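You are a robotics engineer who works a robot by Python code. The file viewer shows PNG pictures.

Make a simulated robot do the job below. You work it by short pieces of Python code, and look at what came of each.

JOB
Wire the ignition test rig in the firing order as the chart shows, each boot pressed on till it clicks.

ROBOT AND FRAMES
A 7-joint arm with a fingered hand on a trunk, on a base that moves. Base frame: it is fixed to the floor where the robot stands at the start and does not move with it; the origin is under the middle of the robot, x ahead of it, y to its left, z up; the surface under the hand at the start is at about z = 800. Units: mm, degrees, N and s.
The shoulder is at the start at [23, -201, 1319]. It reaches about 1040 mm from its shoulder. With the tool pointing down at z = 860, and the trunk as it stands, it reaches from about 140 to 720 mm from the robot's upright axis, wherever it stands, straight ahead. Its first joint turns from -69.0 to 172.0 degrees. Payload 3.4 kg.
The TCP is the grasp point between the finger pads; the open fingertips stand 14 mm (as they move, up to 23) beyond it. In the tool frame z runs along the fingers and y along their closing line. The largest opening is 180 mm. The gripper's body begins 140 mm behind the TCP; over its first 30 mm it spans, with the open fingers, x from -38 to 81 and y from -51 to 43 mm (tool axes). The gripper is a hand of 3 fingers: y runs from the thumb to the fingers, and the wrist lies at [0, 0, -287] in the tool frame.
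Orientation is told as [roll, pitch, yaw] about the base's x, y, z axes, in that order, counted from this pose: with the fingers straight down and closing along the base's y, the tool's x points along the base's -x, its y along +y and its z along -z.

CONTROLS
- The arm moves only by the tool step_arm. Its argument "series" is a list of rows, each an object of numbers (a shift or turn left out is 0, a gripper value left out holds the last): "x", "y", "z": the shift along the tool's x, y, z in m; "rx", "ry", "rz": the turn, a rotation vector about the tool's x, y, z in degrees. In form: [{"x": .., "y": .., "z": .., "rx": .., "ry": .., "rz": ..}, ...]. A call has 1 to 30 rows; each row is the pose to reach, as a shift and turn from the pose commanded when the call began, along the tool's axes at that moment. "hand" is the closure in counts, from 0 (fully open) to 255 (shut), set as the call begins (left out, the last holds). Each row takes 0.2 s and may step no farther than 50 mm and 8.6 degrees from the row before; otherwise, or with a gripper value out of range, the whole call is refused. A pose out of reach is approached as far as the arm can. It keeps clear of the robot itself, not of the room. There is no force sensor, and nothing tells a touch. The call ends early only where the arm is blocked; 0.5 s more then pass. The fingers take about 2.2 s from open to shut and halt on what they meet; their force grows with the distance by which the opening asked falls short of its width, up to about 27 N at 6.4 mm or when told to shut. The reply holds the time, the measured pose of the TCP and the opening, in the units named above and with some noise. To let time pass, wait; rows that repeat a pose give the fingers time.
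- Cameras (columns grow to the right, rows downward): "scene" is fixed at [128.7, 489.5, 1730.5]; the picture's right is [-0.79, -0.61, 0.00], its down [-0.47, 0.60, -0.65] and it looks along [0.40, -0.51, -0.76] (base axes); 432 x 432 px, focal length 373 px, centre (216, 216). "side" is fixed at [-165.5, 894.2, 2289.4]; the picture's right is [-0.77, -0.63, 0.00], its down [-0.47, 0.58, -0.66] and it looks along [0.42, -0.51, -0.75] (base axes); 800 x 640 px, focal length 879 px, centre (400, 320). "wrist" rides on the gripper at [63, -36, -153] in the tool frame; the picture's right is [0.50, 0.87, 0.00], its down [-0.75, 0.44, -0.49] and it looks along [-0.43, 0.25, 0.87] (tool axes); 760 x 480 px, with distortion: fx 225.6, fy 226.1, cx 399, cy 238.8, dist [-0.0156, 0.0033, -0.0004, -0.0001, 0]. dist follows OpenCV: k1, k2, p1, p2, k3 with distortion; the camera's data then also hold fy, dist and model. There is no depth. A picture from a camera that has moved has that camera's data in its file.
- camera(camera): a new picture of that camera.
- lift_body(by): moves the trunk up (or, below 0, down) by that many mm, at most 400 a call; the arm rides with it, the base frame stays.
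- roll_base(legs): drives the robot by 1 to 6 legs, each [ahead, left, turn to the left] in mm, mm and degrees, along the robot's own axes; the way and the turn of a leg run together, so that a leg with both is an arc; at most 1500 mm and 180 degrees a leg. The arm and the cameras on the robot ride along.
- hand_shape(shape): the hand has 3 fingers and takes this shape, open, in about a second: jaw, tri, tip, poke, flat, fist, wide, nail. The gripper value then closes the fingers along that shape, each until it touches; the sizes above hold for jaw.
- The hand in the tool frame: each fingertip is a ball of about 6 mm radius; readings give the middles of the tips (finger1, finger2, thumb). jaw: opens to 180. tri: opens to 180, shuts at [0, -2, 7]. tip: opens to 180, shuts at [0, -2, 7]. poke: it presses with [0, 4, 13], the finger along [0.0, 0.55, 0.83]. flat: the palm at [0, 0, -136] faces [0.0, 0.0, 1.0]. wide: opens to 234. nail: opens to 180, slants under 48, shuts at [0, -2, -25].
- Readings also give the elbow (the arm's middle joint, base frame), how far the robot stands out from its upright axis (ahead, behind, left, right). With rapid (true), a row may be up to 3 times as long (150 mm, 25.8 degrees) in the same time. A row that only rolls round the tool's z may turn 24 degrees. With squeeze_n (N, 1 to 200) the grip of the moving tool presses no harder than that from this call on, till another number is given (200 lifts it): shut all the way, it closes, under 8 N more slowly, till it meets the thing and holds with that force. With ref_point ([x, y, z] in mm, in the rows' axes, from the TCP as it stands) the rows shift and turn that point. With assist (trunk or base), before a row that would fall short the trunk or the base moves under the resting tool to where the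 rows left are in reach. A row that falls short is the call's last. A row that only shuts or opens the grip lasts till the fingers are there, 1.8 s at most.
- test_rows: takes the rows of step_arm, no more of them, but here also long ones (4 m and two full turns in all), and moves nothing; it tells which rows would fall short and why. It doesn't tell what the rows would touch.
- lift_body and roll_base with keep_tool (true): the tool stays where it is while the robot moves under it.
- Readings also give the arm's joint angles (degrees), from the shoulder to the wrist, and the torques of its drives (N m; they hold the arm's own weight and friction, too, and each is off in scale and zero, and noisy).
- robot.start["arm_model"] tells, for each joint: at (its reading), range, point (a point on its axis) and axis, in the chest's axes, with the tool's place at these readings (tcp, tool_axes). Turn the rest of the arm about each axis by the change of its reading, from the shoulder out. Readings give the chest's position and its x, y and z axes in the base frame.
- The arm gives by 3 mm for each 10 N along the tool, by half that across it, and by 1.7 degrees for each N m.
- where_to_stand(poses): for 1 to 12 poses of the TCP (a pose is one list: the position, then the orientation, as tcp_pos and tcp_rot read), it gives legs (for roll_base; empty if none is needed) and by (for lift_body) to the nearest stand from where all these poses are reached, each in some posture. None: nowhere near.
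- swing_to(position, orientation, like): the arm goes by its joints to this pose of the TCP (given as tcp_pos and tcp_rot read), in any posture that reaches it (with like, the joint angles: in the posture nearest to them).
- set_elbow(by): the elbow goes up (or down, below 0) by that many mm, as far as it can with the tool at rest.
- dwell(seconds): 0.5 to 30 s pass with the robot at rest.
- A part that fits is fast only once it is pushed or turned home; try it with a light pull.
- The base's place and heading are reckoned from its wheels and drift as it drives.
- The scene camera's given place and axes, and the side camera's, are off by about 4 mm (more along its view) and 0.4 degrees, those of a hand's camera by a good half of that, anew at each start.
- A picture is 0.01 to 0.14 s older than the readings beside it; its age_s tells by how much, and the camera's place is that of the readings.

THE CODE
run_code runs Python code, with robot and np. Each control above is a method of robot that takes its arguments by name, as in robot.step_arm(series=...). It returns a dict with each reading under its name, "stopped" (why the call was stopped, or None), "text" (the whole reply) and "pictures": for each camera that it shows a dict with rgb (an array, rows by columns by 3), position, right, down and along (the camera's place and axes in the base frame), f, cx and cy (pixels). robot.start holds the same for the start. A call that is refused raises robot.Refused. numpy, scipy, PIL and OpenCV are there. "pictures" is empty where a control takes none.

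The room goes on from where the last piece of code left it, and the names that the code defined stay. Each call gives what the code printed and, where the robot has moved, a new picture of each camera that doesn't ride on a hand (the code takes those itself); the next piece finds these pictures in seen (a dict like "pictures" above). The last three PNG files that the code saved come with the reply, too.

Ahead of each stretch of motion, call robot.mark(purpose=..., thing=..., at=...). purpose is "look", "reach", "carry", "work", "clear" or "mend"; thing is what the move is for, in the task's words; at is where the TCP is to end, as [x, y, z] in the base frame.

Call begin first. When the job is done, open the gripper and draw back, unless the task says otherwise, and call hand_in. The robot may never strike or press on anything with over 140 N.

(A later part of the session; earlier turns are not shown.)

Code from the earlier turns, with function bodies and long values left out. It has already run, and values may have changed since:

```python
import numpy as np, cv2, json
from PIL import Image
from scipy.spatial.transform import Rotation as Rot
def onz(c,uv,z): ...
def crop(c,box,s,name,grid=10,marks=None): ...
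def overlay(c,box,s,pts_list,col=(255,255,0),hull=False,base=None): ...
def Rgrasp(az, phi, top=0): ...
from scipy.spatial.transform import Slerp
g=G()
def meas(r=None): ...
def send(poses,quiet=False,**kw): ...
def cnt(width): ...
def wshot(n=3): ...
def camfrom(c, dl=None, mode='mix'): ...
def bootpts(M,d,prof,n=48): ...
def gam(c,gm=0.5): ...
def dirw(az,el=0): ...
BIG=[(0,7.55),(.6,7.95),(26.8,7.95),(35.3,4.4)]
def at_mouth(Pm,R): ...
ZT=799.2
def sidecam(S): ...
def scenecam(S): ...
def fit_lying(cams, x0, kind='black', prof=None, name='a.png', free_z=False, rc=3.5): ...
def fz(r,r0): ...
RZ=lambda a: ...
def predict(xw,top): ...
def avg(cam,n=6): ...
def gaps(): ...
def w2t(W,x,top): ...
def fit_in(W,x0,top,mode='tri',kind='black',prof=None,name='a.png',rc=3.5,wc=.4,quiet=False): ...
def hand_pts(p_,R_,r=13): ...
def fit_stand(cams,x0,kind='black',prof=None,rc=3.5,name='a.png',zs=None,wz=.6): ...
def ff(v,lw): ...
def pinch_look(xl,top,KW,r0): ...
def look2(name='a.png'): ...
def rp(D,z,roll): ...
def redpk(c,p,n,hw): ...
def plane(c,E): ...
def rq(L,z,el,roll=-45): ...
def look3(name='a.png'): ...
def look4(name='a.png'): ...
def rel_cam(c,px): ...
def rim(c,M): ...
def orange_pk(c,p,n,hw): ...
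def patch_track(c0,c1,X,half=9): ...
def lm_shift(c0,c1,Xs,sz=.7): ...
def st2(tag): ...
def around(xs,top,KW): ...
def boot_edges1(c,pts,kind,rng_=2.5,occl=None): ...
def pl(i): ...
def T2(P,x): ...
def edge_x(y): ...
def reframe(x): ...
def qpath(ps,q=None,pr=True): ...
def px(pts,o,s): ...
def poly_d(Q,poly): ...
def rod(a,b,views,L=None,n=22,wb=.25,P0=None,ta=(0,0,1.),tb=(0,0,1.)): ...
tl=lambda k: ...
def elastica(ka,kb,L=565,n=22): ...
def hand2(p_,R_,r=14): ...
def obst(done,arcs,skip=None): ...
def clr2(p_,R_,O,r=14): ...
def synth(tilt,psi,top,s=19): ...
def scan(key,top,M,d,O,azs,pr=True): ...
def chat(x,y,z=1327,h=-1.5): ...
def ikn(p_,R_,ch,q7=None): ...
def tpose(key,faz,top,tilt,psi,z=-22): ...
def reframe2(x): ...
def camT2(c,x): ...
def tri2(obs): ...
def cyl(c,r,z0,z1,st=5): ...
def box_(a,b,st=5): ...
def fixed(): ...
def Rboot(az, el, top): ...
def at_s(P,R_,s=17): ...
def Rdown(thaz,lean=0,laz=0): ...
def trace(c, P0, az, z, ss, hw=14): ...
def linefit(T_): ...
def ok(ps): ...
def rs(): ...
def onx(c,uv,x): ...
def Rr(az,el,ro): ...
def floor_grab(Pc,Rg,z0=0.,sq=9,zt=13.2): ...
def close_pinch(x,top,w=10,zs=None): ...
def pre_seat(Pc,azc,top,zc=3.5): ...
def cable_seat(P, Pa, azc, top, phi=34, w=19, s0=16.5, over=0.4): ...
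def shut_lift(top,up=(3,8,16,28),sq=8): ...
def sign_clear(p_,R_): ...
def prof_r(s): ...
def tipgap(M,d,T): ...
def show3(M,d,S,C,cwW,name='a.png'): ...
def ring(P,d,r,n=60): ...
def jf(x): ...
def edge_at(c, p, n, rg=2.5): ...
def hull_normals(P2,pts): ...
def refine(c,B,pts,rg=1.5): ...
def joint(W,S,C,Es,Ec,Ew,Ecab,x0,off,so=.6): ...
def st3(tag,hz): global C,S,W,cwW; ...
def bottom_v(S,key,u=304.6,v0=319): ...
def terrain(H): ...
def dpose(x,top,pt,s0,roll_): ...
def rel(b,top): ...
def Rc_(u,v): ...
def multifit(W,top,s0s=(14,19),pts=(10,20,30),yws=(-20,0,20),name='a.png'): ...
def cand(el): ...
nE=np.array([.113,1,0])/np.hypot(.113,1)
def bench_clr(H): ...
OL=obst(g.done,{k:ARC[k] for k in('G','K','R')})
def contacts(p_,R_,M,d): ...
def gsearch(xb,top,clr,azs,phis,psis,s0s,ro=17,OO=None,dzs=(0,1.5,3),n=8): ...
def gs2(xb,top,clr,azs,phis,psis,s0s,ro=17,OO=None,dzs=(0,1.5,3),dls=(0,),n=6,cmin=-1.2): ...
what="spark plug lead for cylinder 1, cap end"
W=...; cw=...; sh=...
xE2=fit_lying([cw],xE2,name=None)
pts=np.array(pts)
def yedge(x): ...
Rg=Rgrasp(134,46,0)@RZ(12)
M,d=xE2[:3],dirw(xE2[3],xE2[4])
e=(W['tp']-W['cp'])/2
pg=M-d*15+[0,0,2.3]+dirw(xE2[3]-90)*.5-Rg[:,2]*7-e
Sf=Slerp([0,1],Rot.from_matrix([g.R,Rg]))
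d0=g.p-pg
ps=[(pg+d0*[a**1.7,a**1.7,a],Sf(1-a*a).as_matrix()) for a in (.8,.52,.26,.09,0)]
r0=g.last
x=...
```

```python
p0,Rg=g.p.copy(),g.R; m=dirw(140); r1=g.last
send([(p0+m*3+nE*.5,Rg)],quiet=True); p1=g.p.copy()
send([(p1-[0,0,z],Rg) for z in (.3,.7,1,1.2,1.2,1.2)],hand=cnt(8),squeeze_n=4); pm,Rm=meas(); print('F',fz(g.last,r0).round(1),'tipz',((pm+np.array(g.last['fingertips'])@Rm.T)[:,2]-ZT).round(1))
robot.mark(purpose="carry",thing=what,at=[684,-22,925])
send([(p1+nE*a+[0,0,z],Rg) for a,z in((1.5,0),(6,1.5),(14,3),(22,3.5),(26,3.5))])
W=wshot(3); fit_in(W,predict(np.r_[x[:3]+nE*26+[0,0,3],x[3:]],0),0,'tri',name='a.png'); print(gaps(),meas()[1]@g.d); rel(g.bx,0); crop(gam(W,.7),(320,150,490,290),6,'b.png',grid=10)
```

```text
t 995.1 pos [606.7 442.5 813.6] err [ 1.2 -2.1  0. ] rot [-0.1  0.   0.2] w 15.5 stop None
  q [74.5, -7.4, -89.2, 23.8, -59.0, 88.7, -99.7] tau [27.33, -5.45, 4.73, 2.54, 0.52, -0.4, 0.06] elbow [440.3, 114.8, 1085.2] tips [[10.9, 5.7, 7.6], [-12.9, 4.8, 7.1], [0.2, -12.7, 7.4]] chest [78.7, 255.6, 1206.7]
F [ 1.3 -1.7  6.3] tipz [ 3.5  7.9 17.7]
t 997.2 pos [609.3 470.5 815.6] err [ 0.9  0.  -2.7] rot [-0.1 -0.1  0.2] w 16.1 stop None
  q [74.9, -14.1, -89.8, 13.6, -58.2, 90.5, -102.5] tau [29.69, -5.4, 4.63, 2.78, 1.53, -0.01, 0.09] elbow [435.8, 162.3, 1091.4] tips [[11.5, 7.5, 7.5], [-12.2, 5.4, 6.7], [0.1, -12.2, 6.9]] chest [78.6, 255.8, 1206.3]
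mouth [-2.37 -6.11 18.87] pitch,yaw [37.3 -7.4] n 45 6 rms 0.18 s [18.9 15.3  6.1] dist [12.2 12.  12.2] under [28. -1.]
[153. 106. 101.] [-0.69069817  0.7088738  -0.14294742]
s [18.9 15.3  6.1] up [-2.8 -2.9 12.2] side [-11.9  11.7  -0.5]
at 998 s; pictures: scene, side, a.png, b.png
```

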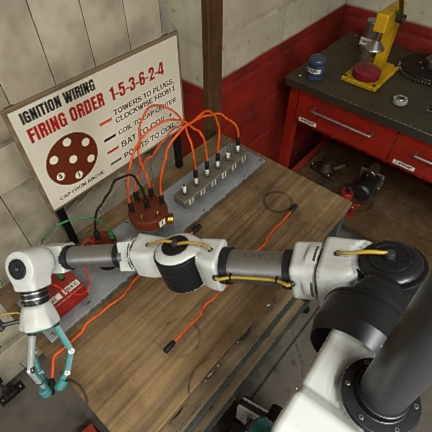

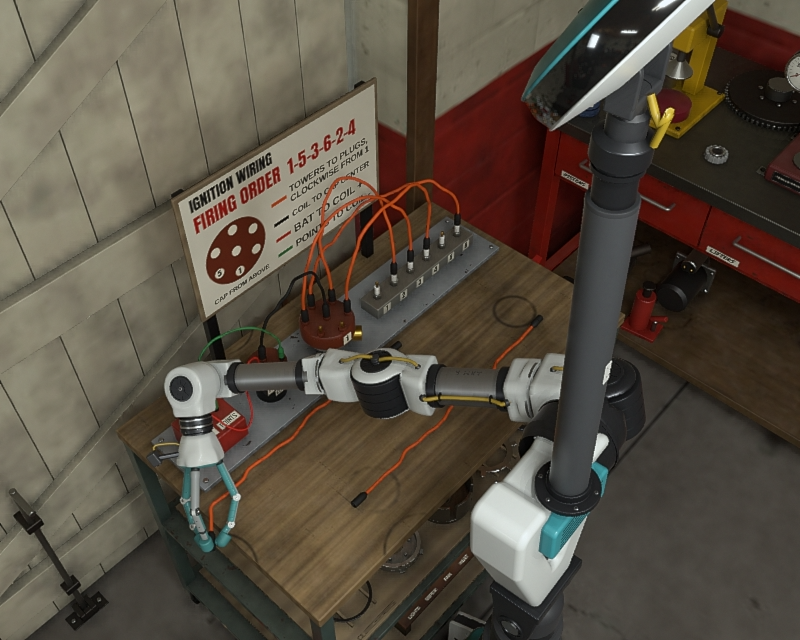

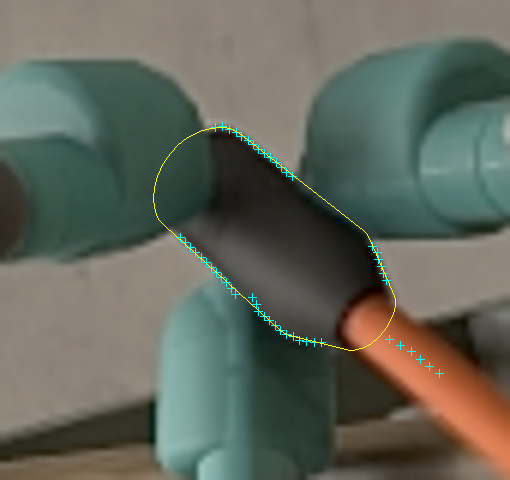

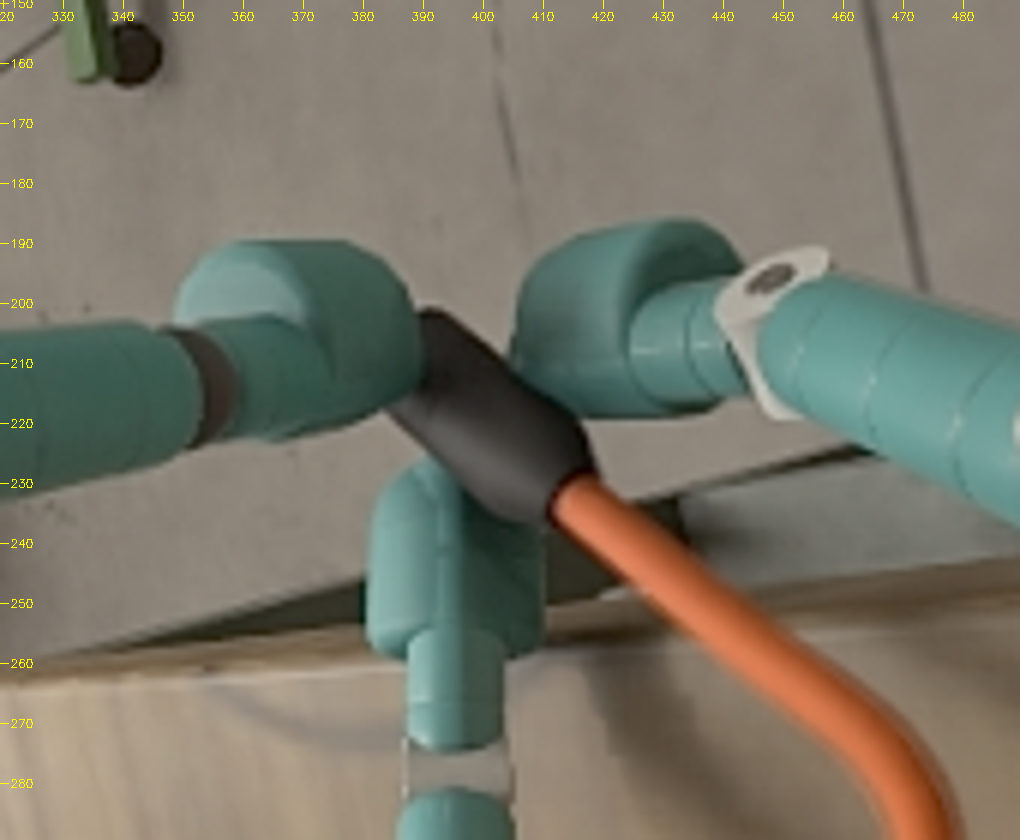

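```python
pm,Rm=meas(); Mw=(pm+g.p)/2+Rm@g.M; print(Mw.round(1))
for pull in(8,16):
    xb=np.r_[Mw+nE*pull-[6,0,0],135,-10.]; xb[2]=ZT-2; print('pull',pull,xb.round())
    res=gs2(xb,0,bench_clr,(118,124,130),(44,50),(0,8,16),(15,17),OO=OL,dzs=(0,1),dls=(0,),n=5,cmin=1,ro=16)
```

```text
[595.8 482.5 807.8]
pull 8 [591. 490. 797. 135. -10.]
(130, 118, 50, 16, 15, 1, 0, np.float64(1.8), 680, [17.5, 13.0, 13.8], [26.0, 13.0, 8.0]) [(57.0, 'aR', 'p', 924), (79.4, 'BAT', 'p', 906)]
(132, 118, 50, 16, 15, 0, 0, np.float64(1.0), 680, [16.5, 12.8, 14.8], [26.0, 13.0, 8.0]) [(56.4, 'aR', 'p', 924), (78.9, 'BAT', 'p', 906)]
pull 16 [592. 498. 797. 135. -10.]
(126, 130, 44, 16, 15, 0, 0, np.float64(2.1), 734, [14.2, 12.8, 14.8], [22.0, 16.0, 7.0]) [(27.3, 'aR', 'p', 928), (41.6, 'BAT', 'p', 906)]
(126, 130, 44, 16, 17, 0, 0, np.float64(1.7), 734, [14.2, 12.8, 14.8], [24.0, 18.0, 9.0]) [(26.3, 'aR', 'p', 928), (40.4, 'BAT', 'p', 906)]
(127, 124, 44, 16, 15, 0, 0, np.float64(2.7), 713, [15.0, 12.8, 14.5], [23.0, 14.0, 8.0]) [(29.9, 'aR', 'p', 925), (49.6, 'BAT', 'p', 906)]
(127, 124, 44, 16, 17, 0, 0, np.float64(2.4), 714, [15.0, 12.8, 14.5], [25.0, 16.0, 10.0]) [(28.9, 'aR', 'p', 926), (48.4, 'BAT', 'p', 906)]
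(128, 118, 44, 16, 15, 1, 0, np.float64(4.4), 692, [16.5, 13.0, 13.2], [25.0, 13.0, 9.0]) [(35.3, 'aR', 'p', 924), (61.4, 'BAT', 'p', 906)]
at 998 s; pictures: none, as the robot has not moved
```

```python
R1=Rgrasp(128,45,0)@RZ(14); M0=g.p+g.R@g.M; e=(pm-g.p)/2; M1=np.r_[(Mw+nE*15-[6,0,0])[:2],ZT+1]-e; Sf=Slerp([0,1],Rot.from_matrix([g.R,R1]))
ps=[at_mouth(M0+(M1-M0)*np.array([a,a,a*a]),Sf(a).as_matrix()) for a in(.25,.65,1)]; p1=ps[-1][0]; r0=g.last
ps2=[(p1+[0,0,-z],R1) for z in(.5,2,3.5,4,4)]; print([bench_clr(hand_pts(a[0]+e,a[1],16)).min().round(1) for a in ps+ps2]); qpath(ps+ps2)
if ok(ps+ps2):
    send(ps,quiet=True); send(ps2,hand=cnt(19.5))
    W=wshot(3); S=sidecam(avg('side',6)); multifit(W,0,(13,18),(28,40),(-15,0)); print(gaps(),meas()[1]@g.d,meas()[0]+meas()[1]@g.M,fz(g.last,r0).round(1)); rel(g.bx,0); crop(gam(W,.7),(320,150,490,290),6,'b.png',grid=10); crop(gam(S,.8),(170,470,260,570),9,'c.png')
```

```text
[np.float64(6.3), np.float64(5.8), np.float64(4.8), np.float64(4.4), np.float64(3.2), np.float64(2.0), np.float64(1.6), np.float64(1.6)]
[[ 74 -11 -89  20 -58  88 -99   0]
 [ 74  -9 -88  25 -58  85 -94   0]
 [ 73  -7 -88  28 -59  82 -91   0]
 [ 73  -7 -88  28 -59  82 -91   0]
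 [ 73  -7 -88  28 -59  82 -91   0]
 [ 73  -7 -88  28 -59  82 -91   0]
 [ 73  -7 -88  28 -59  82 -91   0]
 [ 73  -7 -88  28 -59  82 -91   0]] [ 73  -7 -88  28 -59  82 -91   0]
t 1004.1 pos [603.  483.9 804.9] err [ 0.3  0.2 -1.4] rot [0.  0.3 0.2] w 19.4 stop None
  q [72.5, -8.1, -88.0, 26.6, -58.8, 82.2, -91.2] tau [28.73, -6.47, 5.76, 3.04, 1.55, -0.05, 0.04] elbow [441.9, 121.1, 1071.9] tips [[14.6, 8.3, 7.8], [-13.3, 6.1, 7.3], [1.1, -15.0, 6.9]] chest [78.5, 255.6, 1206.3]
[(43, [0.5, -6.5, 20.5, 41.5, -1.2]), (39, [0.5, -6.5, 20.4, 41.6, -1.2]), (39, [0.5, -6.5, 20.4, 41.6, -1.1])]
mouth [ 0.53 -6.51 20.43] pitch,yaw [41.6 -1.1] n 60 6 rms 0.19 s [19.6 17.9  4.5] dist [13.9 14.2 15.3] under [12.  2.]
[166.  95.  99.] [-0.49954603  0.86374554 -0.066313  ] [592.9602899  499.99943534 794.88671021] [ 0.3 -1.1 -0.2]
s [19.6 17.9  4.5] up [-2.4 -1.  15.3] side [-13.7  14.2  -0.2]
at 1004 s; pictures: scene, side, a.png, b.png, c.png
```

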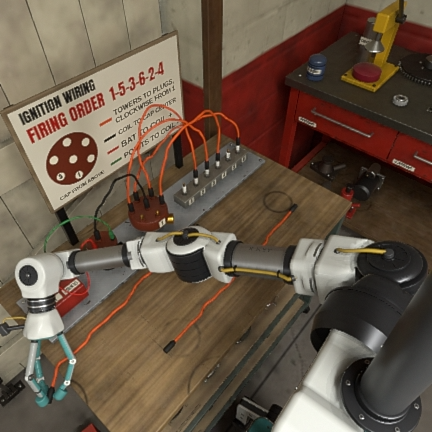

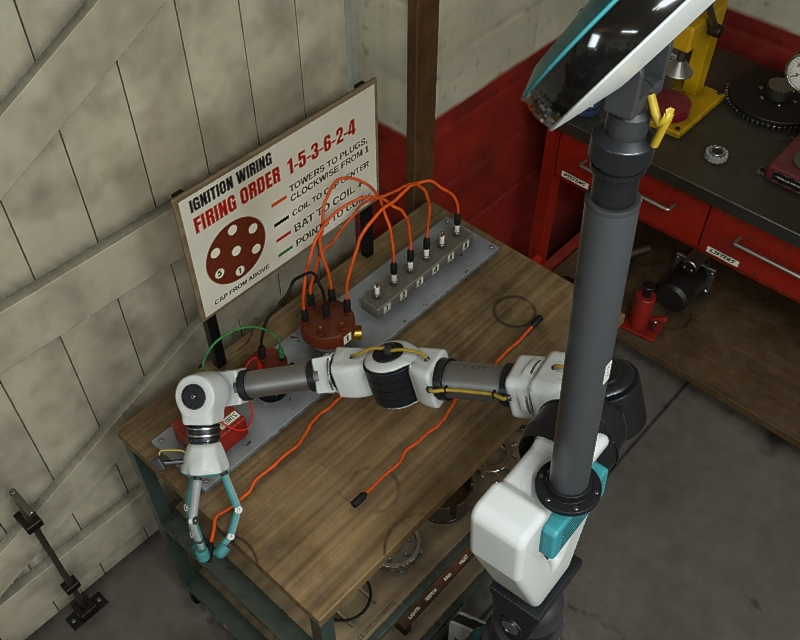

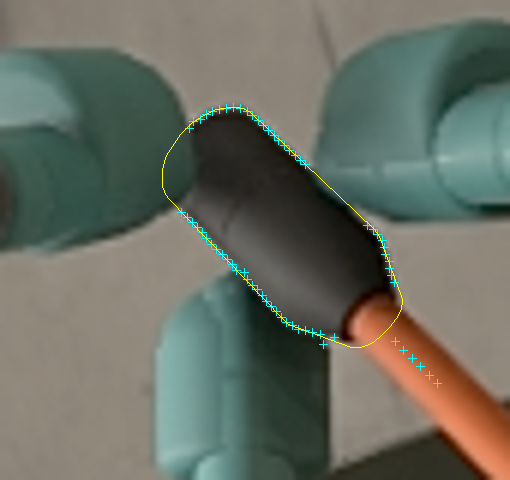

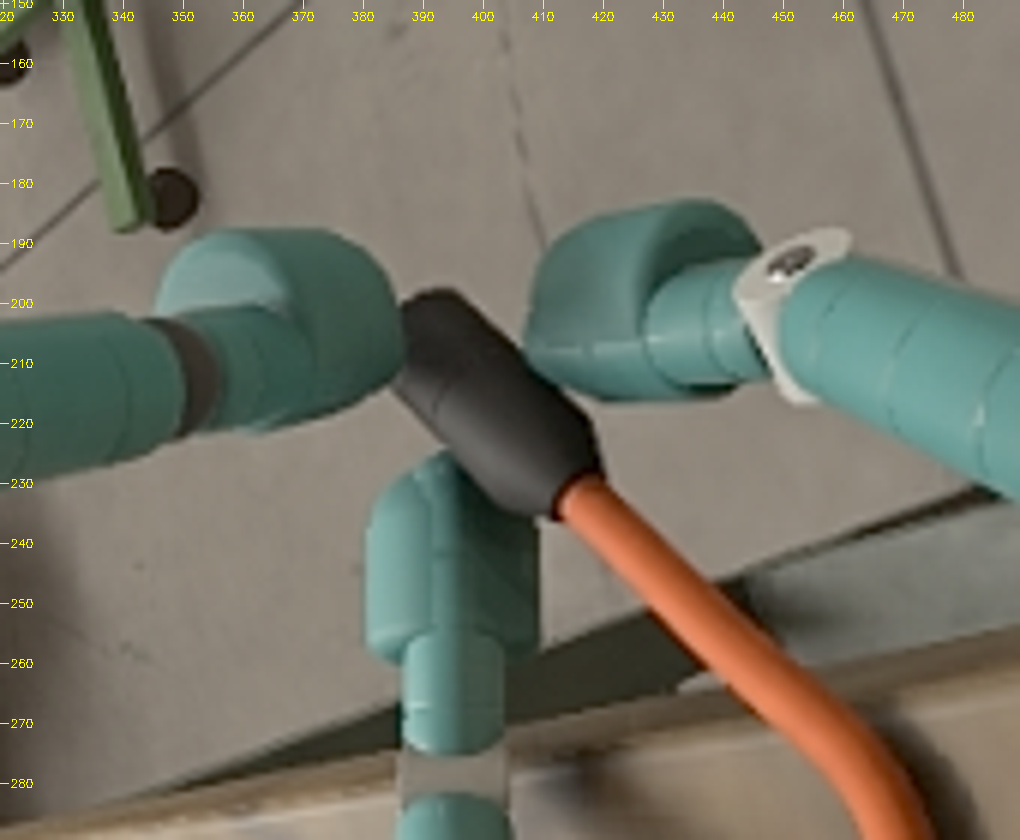

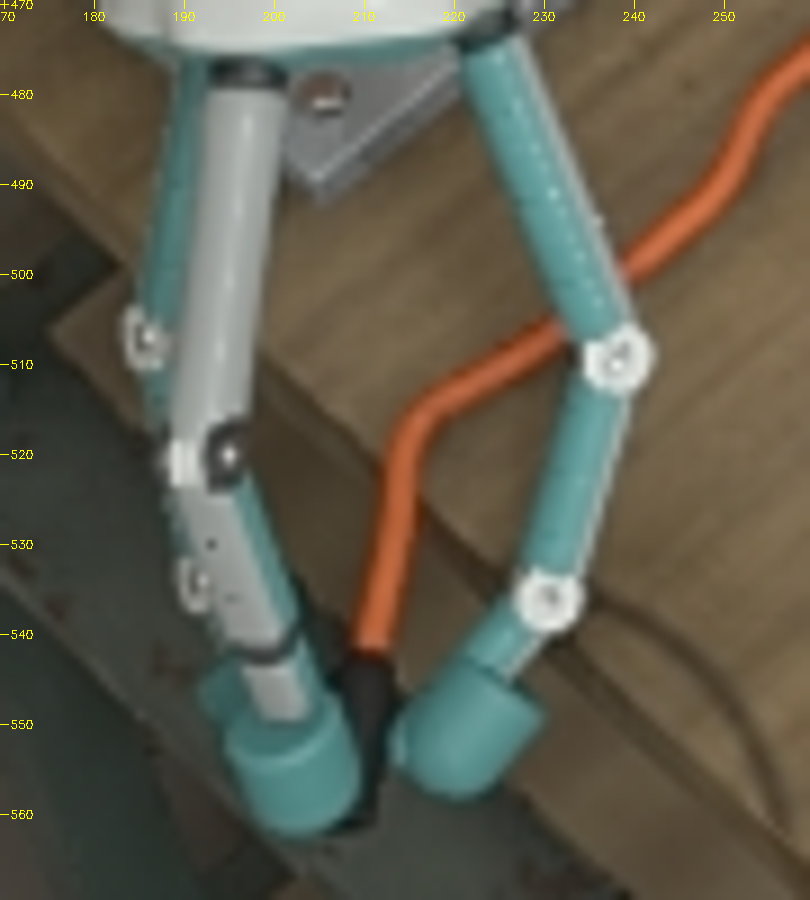

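```python
pm,Rm=meas(); Mw=(pm+g.p)/2+Rm@g.M; e=(pm-g.p)/2
for az,phi,psi in((128,45,14),(120,45,8),(116,45,6),(116,50,6),(112,45,4)):
    R_=Rgrasp(az,phi,0)@RZ(psi)
    print(az,phi,psi,[[bench_clr(H)[H[:,4]==i].min().round(1) for i in(0,1)] for H in [hand_pts(Mw-dirw(120,-6)*16-R_[:,2]*7-[0,0,dz],R_,16) for dz in(0,4,8,12)]])
```

```text
128 45 14 [[np.float64(18.5), np.float64(-1.5)], [np.float64(15.8), np.float64(-4.8)], [np.float64(13.2), np.float64(-7.9)], [np.float64(10.5), np.float64(-9.5)]]
120 45 8 [[np.float64(16.3), np.float64(-3.6)], [np.float64(13.4), np.float64(-6.7)], [np.float64(10.6), np.float64(-8.6)], [np.float64(7.8), np.float64(-11.6)]]
116 45 6 [[np.float64(14.6), np.float64(-3.8)], [np.float64(11.7), np.float64(-7.6)], [np.float64(8.8), np.float64(-9.6)], [np.float64(5.9), np.float64(-11.7)]]
116 50 6 [[np.float64(19.2), np.float64(-1.8)], [np.float64(16.6), np.float64(-5.0)], [np.float64(14.0), np.float64(-7.4)], [np.float64(11.3), np.float64(-10.3)]]
112 45 4 [[np.float64(13.2), np.float64(-4.5)], [np.float64(10.2), np.float64(-7.3)], [np.float64(7.2), np.float64(-10.3)], [np.float64(4.2), np.float64(-12.7)]]
at 1004 s; pictures: none, as the robot has not moved
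```

```python
res=[]
for az in(112,120,128,134):
  for phi in(45,50,55):
    for psi in(14,22,30,38):
        R_=Rgrasp(az,phi,0)@RZ(psi); xb=np.r_[Mw-[0,0,2],120,-8]; M,d=xb[:3],dirw(120,-8); p_=M-d*16.5-R_[:,2]*7-[0,0,0]
        H=hand_pts(p_,R_,16); c=bench_clr(H); ct=contacts(p_,R_,M,d); rch=np.linalg.norm(p_-287*R_[:,2]-sh)
        if ct is not None and rch<740: res.append((round(c.min(),1),az,phi,psi,round(rch),ct[0].round(1).tolist(),ct[1].round().tolist(),ct[2].round().tolist()))
res.sort(key=lambda r:-r[0])
for r in res[:22]: print(r)
print((Mw-dirw(120,-8)*16.5-[0,0,2]).round(1),((pm+g.p)/2+Rm[:,2]*7).round(1))
```

```text
(np.float64(10.8), 134, 55, 38, 723, [15.5, 12.8, 18.0], [25.0, 18.0, 4.0], [135.0, 125.0, 100.0])
(np.float64(8.3), 128, 55, 30, 706, [15.2, 12.8, 17.8], [25.0, 18.0, 4.0], [135.0, 125.0, 101.0])
(np.float64(7.7), 134, 50, 38, 733, [14.8, 12.8, 17.0], [24.0, 18.0, 5.0], [133.0, 123.0, 105.0])
(np.float64(7.1), 134, 55, 30, 723, [14.8, 13.0, 18.8], [24.0, 20.0, 3.0], [137.0, 119.0, 104.0])
(np.float64(7.0), 128, 55, 38, 706, [16.2, 12.8, 17.0], [27.0, 17.0, 5.0], [132.0, 129.0, 99.0])
(np.float64(6.8), 128, 50, 30, 715, [14.8, 12.8, 16.8], [24.0, 18.0, 6.0], [132.0, 123.0, 105.0])
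(np.float64(6.6), 112, 55, 22, 661, [16.8, 12.8, 16.2], [27.0, 16.0, 6.0], [129.0, 132.0, 99.0])
(np.float64(6.5), 120, 55, 30, 684, [16.5, 12.8, 16.5], [27.0, 16.0, 6.0], [130.0, 130.0, 100.0])
(np.float64(6.1), 120, 55, 22, 684, [15.5, 12.8, 17.2], [25.0, 18.0, 5.0], [133.0, 126.0, 100.0])
(np.float64(5.8), 134, 50, 30, 733, [14.2, 13.0, 17.5], [23.0, 20.0, 5.0], [134.0, 118.0, 108.0])
(np.float64(4.4), 120, 50, 22, 690, [15.0, 12.8, 16.2], [24.0, 18.0, 6.0], [130.0, 124.0, 105.0])
(np.float64(4.4), 128, 55, 22, 706, [14.5, 13.0, 18.5], [24.0, 20.0, 3.0], [136.0, 119.0, 104.0])
(np.float64(3.9), 112, 55, 14, 661, [16.0, 12.8, 17.2], [26.0, 17.0, 5.0], [133.0, 128.0, 99.0])
(np.float64(3.5), 134, 55, 22, 723, [14.0, 13.5, 19.2], [22.0, 21.0, 2.0], [138.0, 113.0, 109.0])
(np.float64(3.2), 128, 45, 30, 724, [14.2, 12.8, 15.8], [23.0, 18.0, 7.0], [129.0, 121.0, 109.0])
(np.float64(2.8), 128, 50, 22, 715, [14.2, 13.0, 17.0], [23.0, 19.0, 5.0], [133.0, 119.0, 108.0])
(np.float64(2.5), 120, 45, 22, 697, [14.5, 12.8, 15.2], [23.0, 18.0, 8.0], [128.0, 123.0, 109.0])
(np.float64(2.5), 128, 50, 38, 715, [15.5, 12.8, 16.0], [25.0, 17.0, 7.0], [129.0, 127.0, 104.0])
(np.float64(2.4), 112, 50, 22, 665, [16.0, 12.8, 15.5], [26.0, 16.0, 8.0], [127.0, 129.0, 104.0])
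(np.float64(2.2), 120, 55, 14, 684, [14.8, 13.0, 18.0], [24.0, 19.0, 4.0], [136.0, 121.0, 103.0])
(np.float64(2.1), 120, 50, 30, 690, [15.8, 12.8, 15.8], [26.0, 16.0, 7.0], [128.0, 128.0, 104.0])
(np.float64(2.0), 134, 50, 22, 733, [13.8, 13.5, 17.5], [21.0, 21.0, 4.0], [135.0, 114.0, 112.0])
[601.  485.8 795.9] [599.8 487.7 800.7]
at 1004 s; pictures: none, as the robot has not moved
```

```python
R1=Rgrasp(125,48,0)@RZ(27); c0=g.p+g.R[:,2]*7; c1=np.array([601,485.8,794.8])-e; Sf=Slerp([0,1],Rot.from_matrix([g.R,R1]))
ps=[(c0+(c1-c0)*a-Sf(u).as_matrix()[:,2]*7,Sf(u).as_matrix()) for a,u in((.1,.35),(.45,.75),(.85,1),(1,1))]; print([bench_clr(hand_pts(a[0]+e,a[1],16)).min().round(1) for a in ps]); r0=g.last
if ok(ps):
    send(ps)
    W=wshot(3); S=sidecam(avg('side',6)); multifit(W,0,(13,18),(28,40),(-25,-10)); print(gaps(),meas()[1]@g.d,meas()[0]+meas()[1]@g.M,fz(g.last,r0).round(1)); rel(g.bx,0); crop(gam(W,.7),(320,150,490,290),6,'b.png',grid=10); crop(gam(S,.8),(170,470,260,570),9,'c.png')
```

```text
[np.float64(4.2), np.float64(5.4), np.float64(5.4), np.float64(4.6)]
t 1005.7 pos [604.  481.9 799.4] err [ 0.5  0.  -1.3] rot [-0.2  0.2  0.2] w 19.4 stop None
  q [73.0, -4.7, -89.2, 34.6, -60.8, 77.1, -71.5] tau [28.78, -5.99, 6.74, 3.05, 1.51, -0.05, 0.04] elbow [442.1, 97.4, 1073.2] tips [[15.2, 7.7, 7.5], [-13.3, 6.1, 7.3], [1.1, -15.0, 6.9]] chest [78.5, 255.4, 1206.3]
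[(23, [-1.5, -4.8, 17.6, 45.1, -9.5]), (22, [-1.6, -5.0, 17.6, 46.0, -9.2]), (22, [-2.3, -3.6, 19.3, 29.5, -14.0])]
mouth [-2.26 -3.57 19.28] pitch,yaw [ 29.5 -14. ] n 52 6 rms 0.28 s [19.6 12.1  5.8] dist [13.7 14.6 16.2] under [ 40. -13.]
[153. 107. 100.] [-0.55427103  0.78740365 -0.26977604] [594.41019562 494.7410099  787.87810526] [-0.4  0.5 -1.1]
s [19.6 12.1  5.8] up [-2.2 -4.4 16.2] side [-13.5  13.9   0.2]
at 1006 s; pictures: scene, side, a.png, b.png, c.png
```

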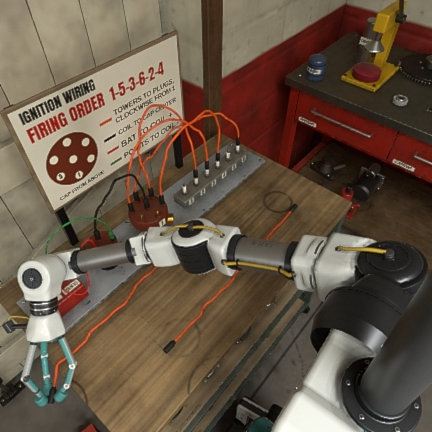

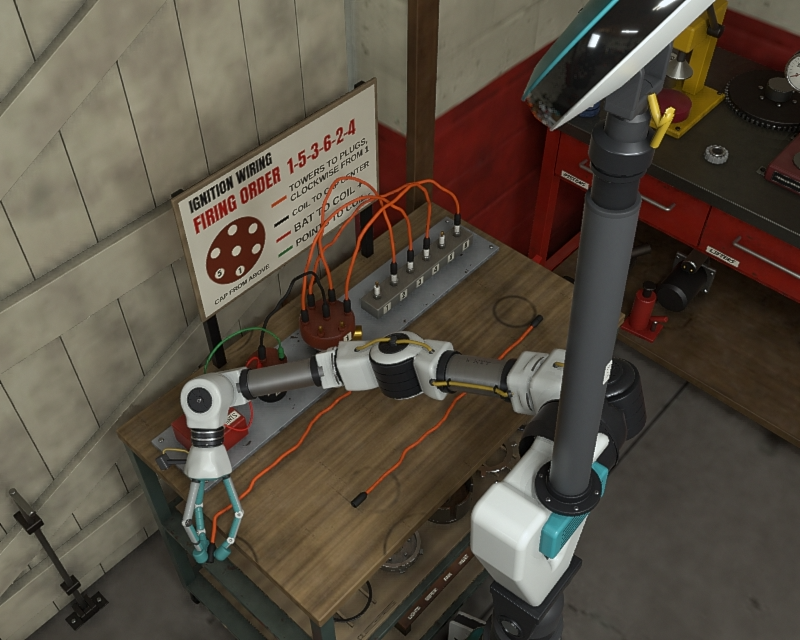

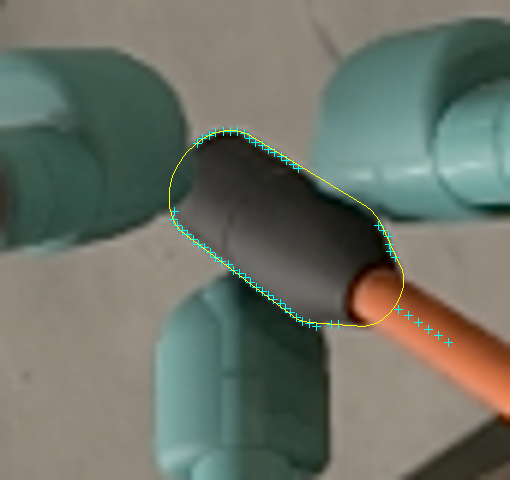

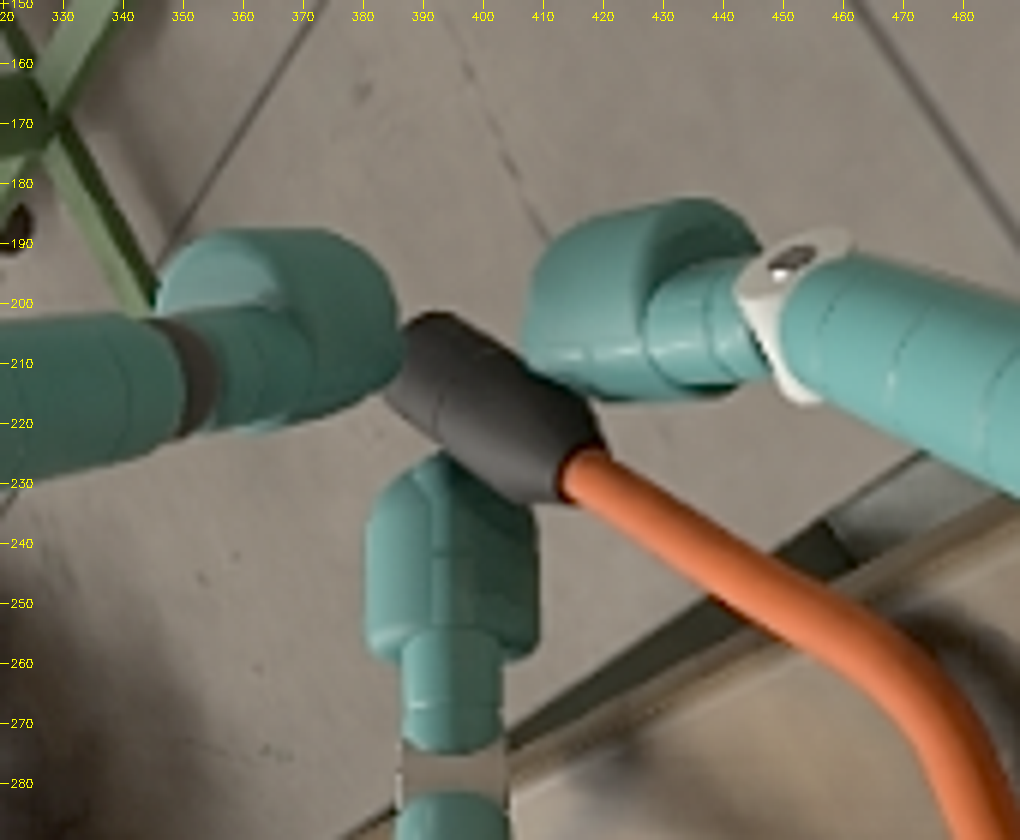

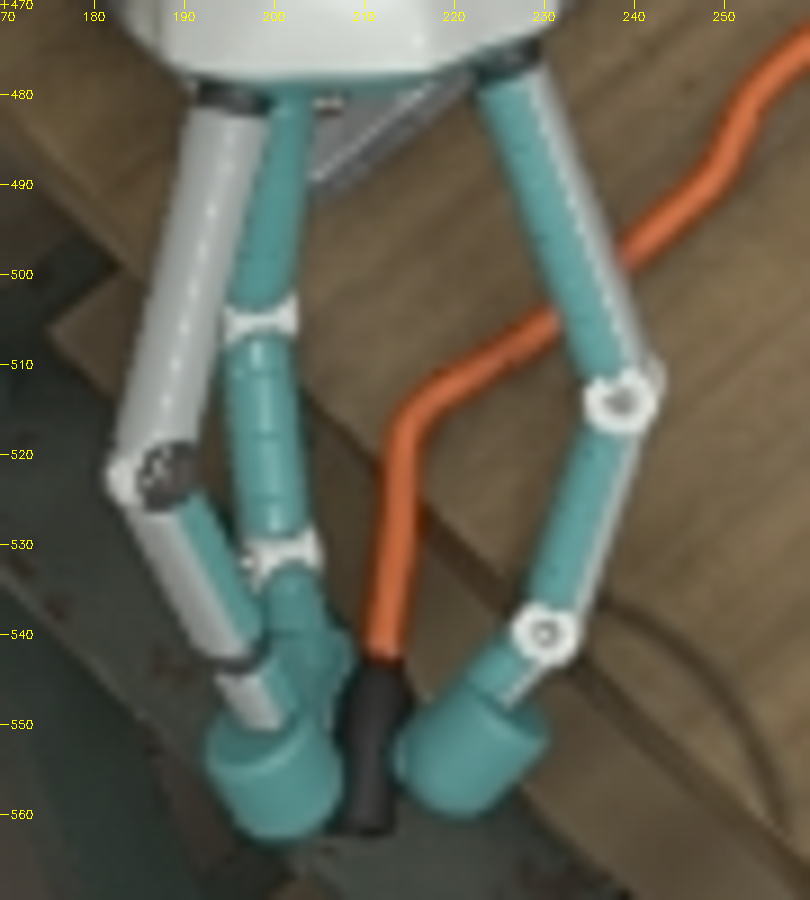

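```python
cw=camfrom(W); Sx=dict(S); Sx['position']=np.array(S['position'])+[-3.9,1.4,0]
tail,r1=tri2([(cw,[415.8,227.8]),(Sx,[212.2,542.8])]); mo_,r2=tri2([(cw,[391.5,209.5]),(Sx,[210.3,558.6])]); print(tail,r1,mo_,r2,np.linalg.norm(tail-mo_))
pm,Rm=meas(); pmix=(pm+g.p)/2
for pt in(25,32,39,46):
    pass
d=(mo_-tail)/np.linalg.norm(mo_-tail); print(d, contacts(pmix,Rm,tail+d*35.3,d))
xx=fit_stand([cw,Sx],np.r_[tail+d*35.3,np.degrees(np.arctan2(d[1],d[0])),np.degrees(np.arcsin(d[2]))],name='a.png',wz=0.); b=w2t(W,xx,0); print(b.round(1)); rel(b,0); print(contacts(pmix,Rm,xx[:3],dirw(xx[3],xx[4])))
```

```text
[608.3 468.8 792.7] 0.2 [593.2 495.  786.7] 1.8 30.82936911453098
[-0.4897927   0.84983899 -0.19461962] (array([16.  , 14.  ,  8.25]), array([25.02325215, 19.50121245, 13.08020649]), array([179.63609177,  92.45094948,  87.91295875]))
mouth [590.6 496.8 785.3] az,el [121.9 -11.8] tail [608.9 467.5 792.5] [37, 9]
[ -4.   -3.3  24.2  34.4 -12.6]
s [23.7 16.8  8.6] up [ 2.4 -0.2 19.7] side [-14.2  13.3  -0.5]
(array([15.75, 14.5 ,  7.  ]), array([23.87506741, 17.81989021, 12.696502  ]), array([186.45925777,  91.50890349,  82.03183874]))
at 1006 s; pictures: a.png
```

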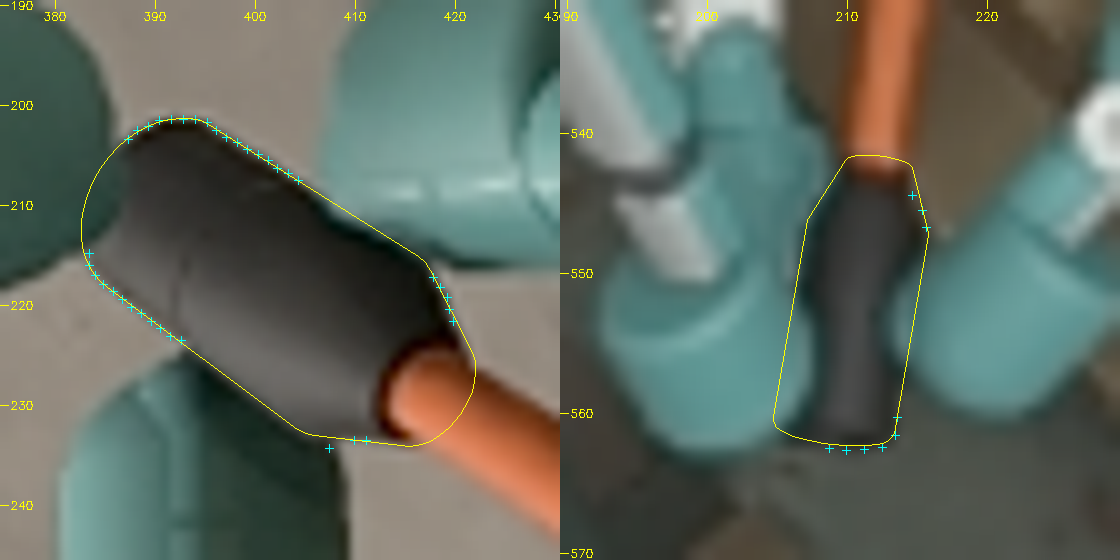

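```python
def ball(P,r):
    u=np.random.RandomState(0).randn(400,3); return P+r*u/np.linalg.norm(u,axis=1)[:,None]
T3_=pmix+np.array(g.last['fingertips'])@Rm.T; box=(190,520,240,570)
S8=sidecam(avg('side',12)); Sx['rgb']=S8['rgb']
im=overlay(Sx,box,18,[ball(t,6) for t in T3_],hull=True,base=crop(gam(Sx,.7),box,18,None,grid=5))
C=scenecam(avg('scene',12)); Cx=dict(C); Cx['position']=np.array(C['position'])+[-3.9,1.4,0]; box=(30,375,75,420)
im2=overlay(Cx,box,20,[ball(t,6) for t in T3_]+[bootpts(xx[:3],dirw(xx[3],xx[4]),BIG)],hull=True,base=crop(gam(Cx,.7),box,20,None,grid=5))
Image.fromarray(np.hstack([im,im2])).save('a.png')
box=(370,185,430,245); Image.fromarray(overlay(cw,box,14,[ball(t,6) for t in T3_],hull=True,base=crop(gam(cw,.7),box,14,None,grid=10))).save('b.png')
```

```text
at 1006 s; pictures: a.png, b.png
```

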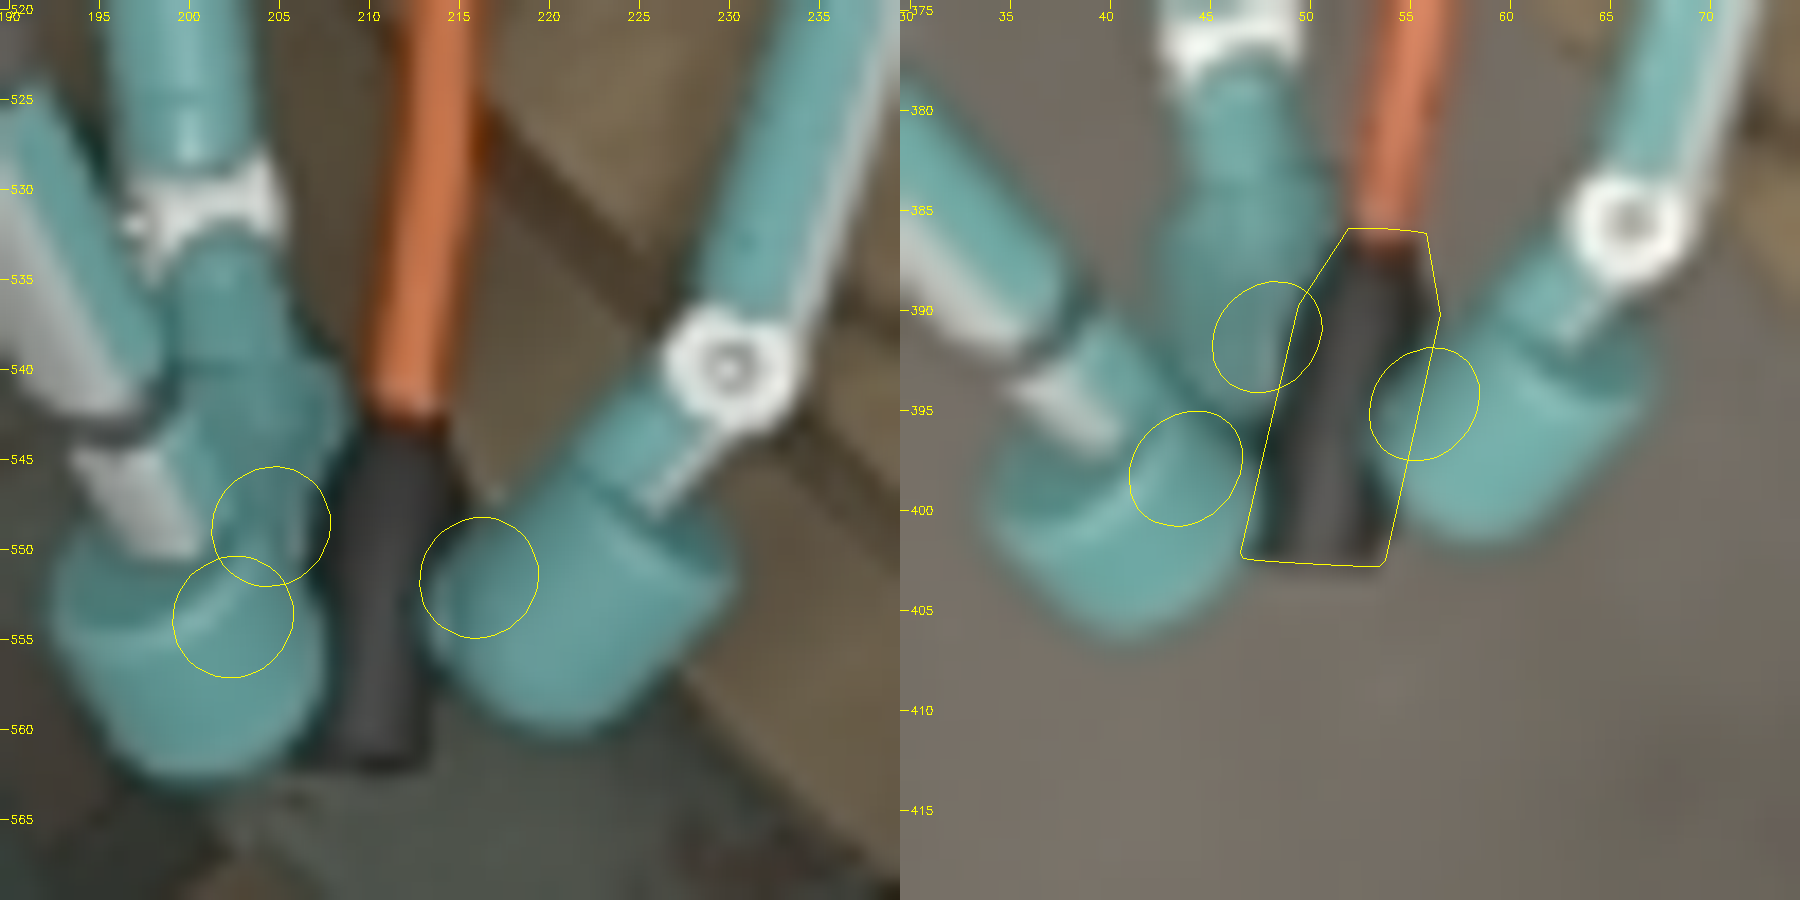

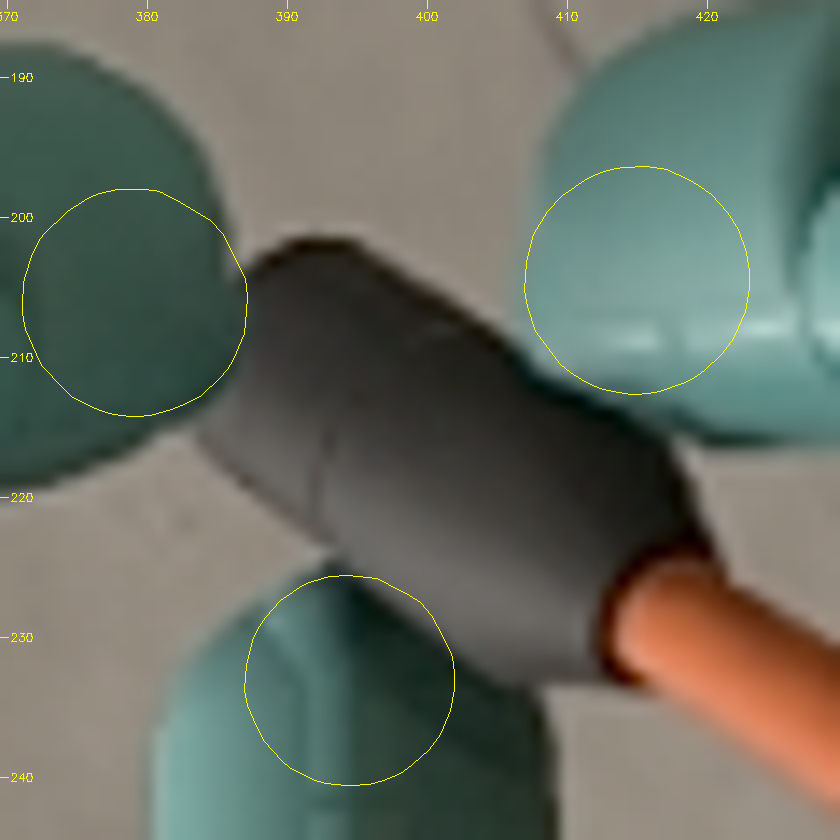

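```python
e=(pm-g.p)/2; c0=pmix+Rm[:,2]*7; print(c0.round(1)); res=[]
for dz,back in((8,1.5),(11,3)):
  for az in(116,122,128,134):
    for phi in(52,57,62):
      for psi in(14,22,30):
        R_=Rgrasp(az,phi,0)@RZ(psi); p_=c0-[0,0,dz]-dirw(122)*back-R_[:,2]*7; c=bench_clr(hand_pts(p_,R_,16)); rch=np.linalg.norm(p_-287*R_[:,2]-sh)
        if rch<738 and c.min()>0: res.append((dz,az,phi,psi,round(c.min(),1),round(rch)))
print(res)
```

```text
[601.1 485.7 794.8]
[(8, 116, 57, 22, np.float64(0.9), 673), (8, 116, 62, 22, np.float64(3.0), 670), (8, 116, 62, 30, np.float64(2.9), 670), (8, 122, 57, 30, np.float64(3.1), 690), (8, 122, 62, 22, np.float64(1.2), 684), (8, 122, 62, 30, np.float64(5.5), 684), (8, 128, 52, 30, np.float64(0.4), 714), (8, 128, 57, 30, np.float64(2.0), 706), (8, 128, 62, 30, np.float64(3.6), 698), (8, 134, 57, 30, np.float64(0.7), 721), (8, 134, 62, 30, np.float64(2.2), 712), (11, 116, 62, 22, np.float64(0.1), 671), (11, 116, 62, 30, np.float64(0.1), 671), (11, 122, 57, 30, np.float64(0.4), 691), (11, 122, 62, 30, np.float64(2.9), 685), (11, 128, 62, 30, np.float64(0.9), 699)]
at 1006 s; pictures: none, as the robot has not moved
```

```python
import inspect
W=wshot(3); cw=camfrom(W)
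Image.fromarray(gam(W,.8)['rgb'] if isinstance(gam(W,.8),dict) else gam(W,.8)).resize((1520,960)).save('a.png')
S=avg('side',3); Image.fromarray(S['rgb'].astype(np.uint8)).resize((1600,1280)).save('b.png')
print(g.p,meas()[0],g.last['fingertips'],g.last['gripper_width'],g.bx,g.M,g.d)
```

```text
[603.53884178 481.88083268 800.68929426] [604.  481.9 799.4] [[15.2, 7.7, 7.5], [-13.3, 6.1, 7.3], [1.1, -15.0, 6.9]] 19.4 [ -2.25872649  -3.57498836  19.28023741  29.52541801 -13.98173978] [-2.25872649 -3.57498836 19.28023741] [-0.24161265 -0.47820905  0.84435741]
at 1006 s; pictures: a.png, b.png
```

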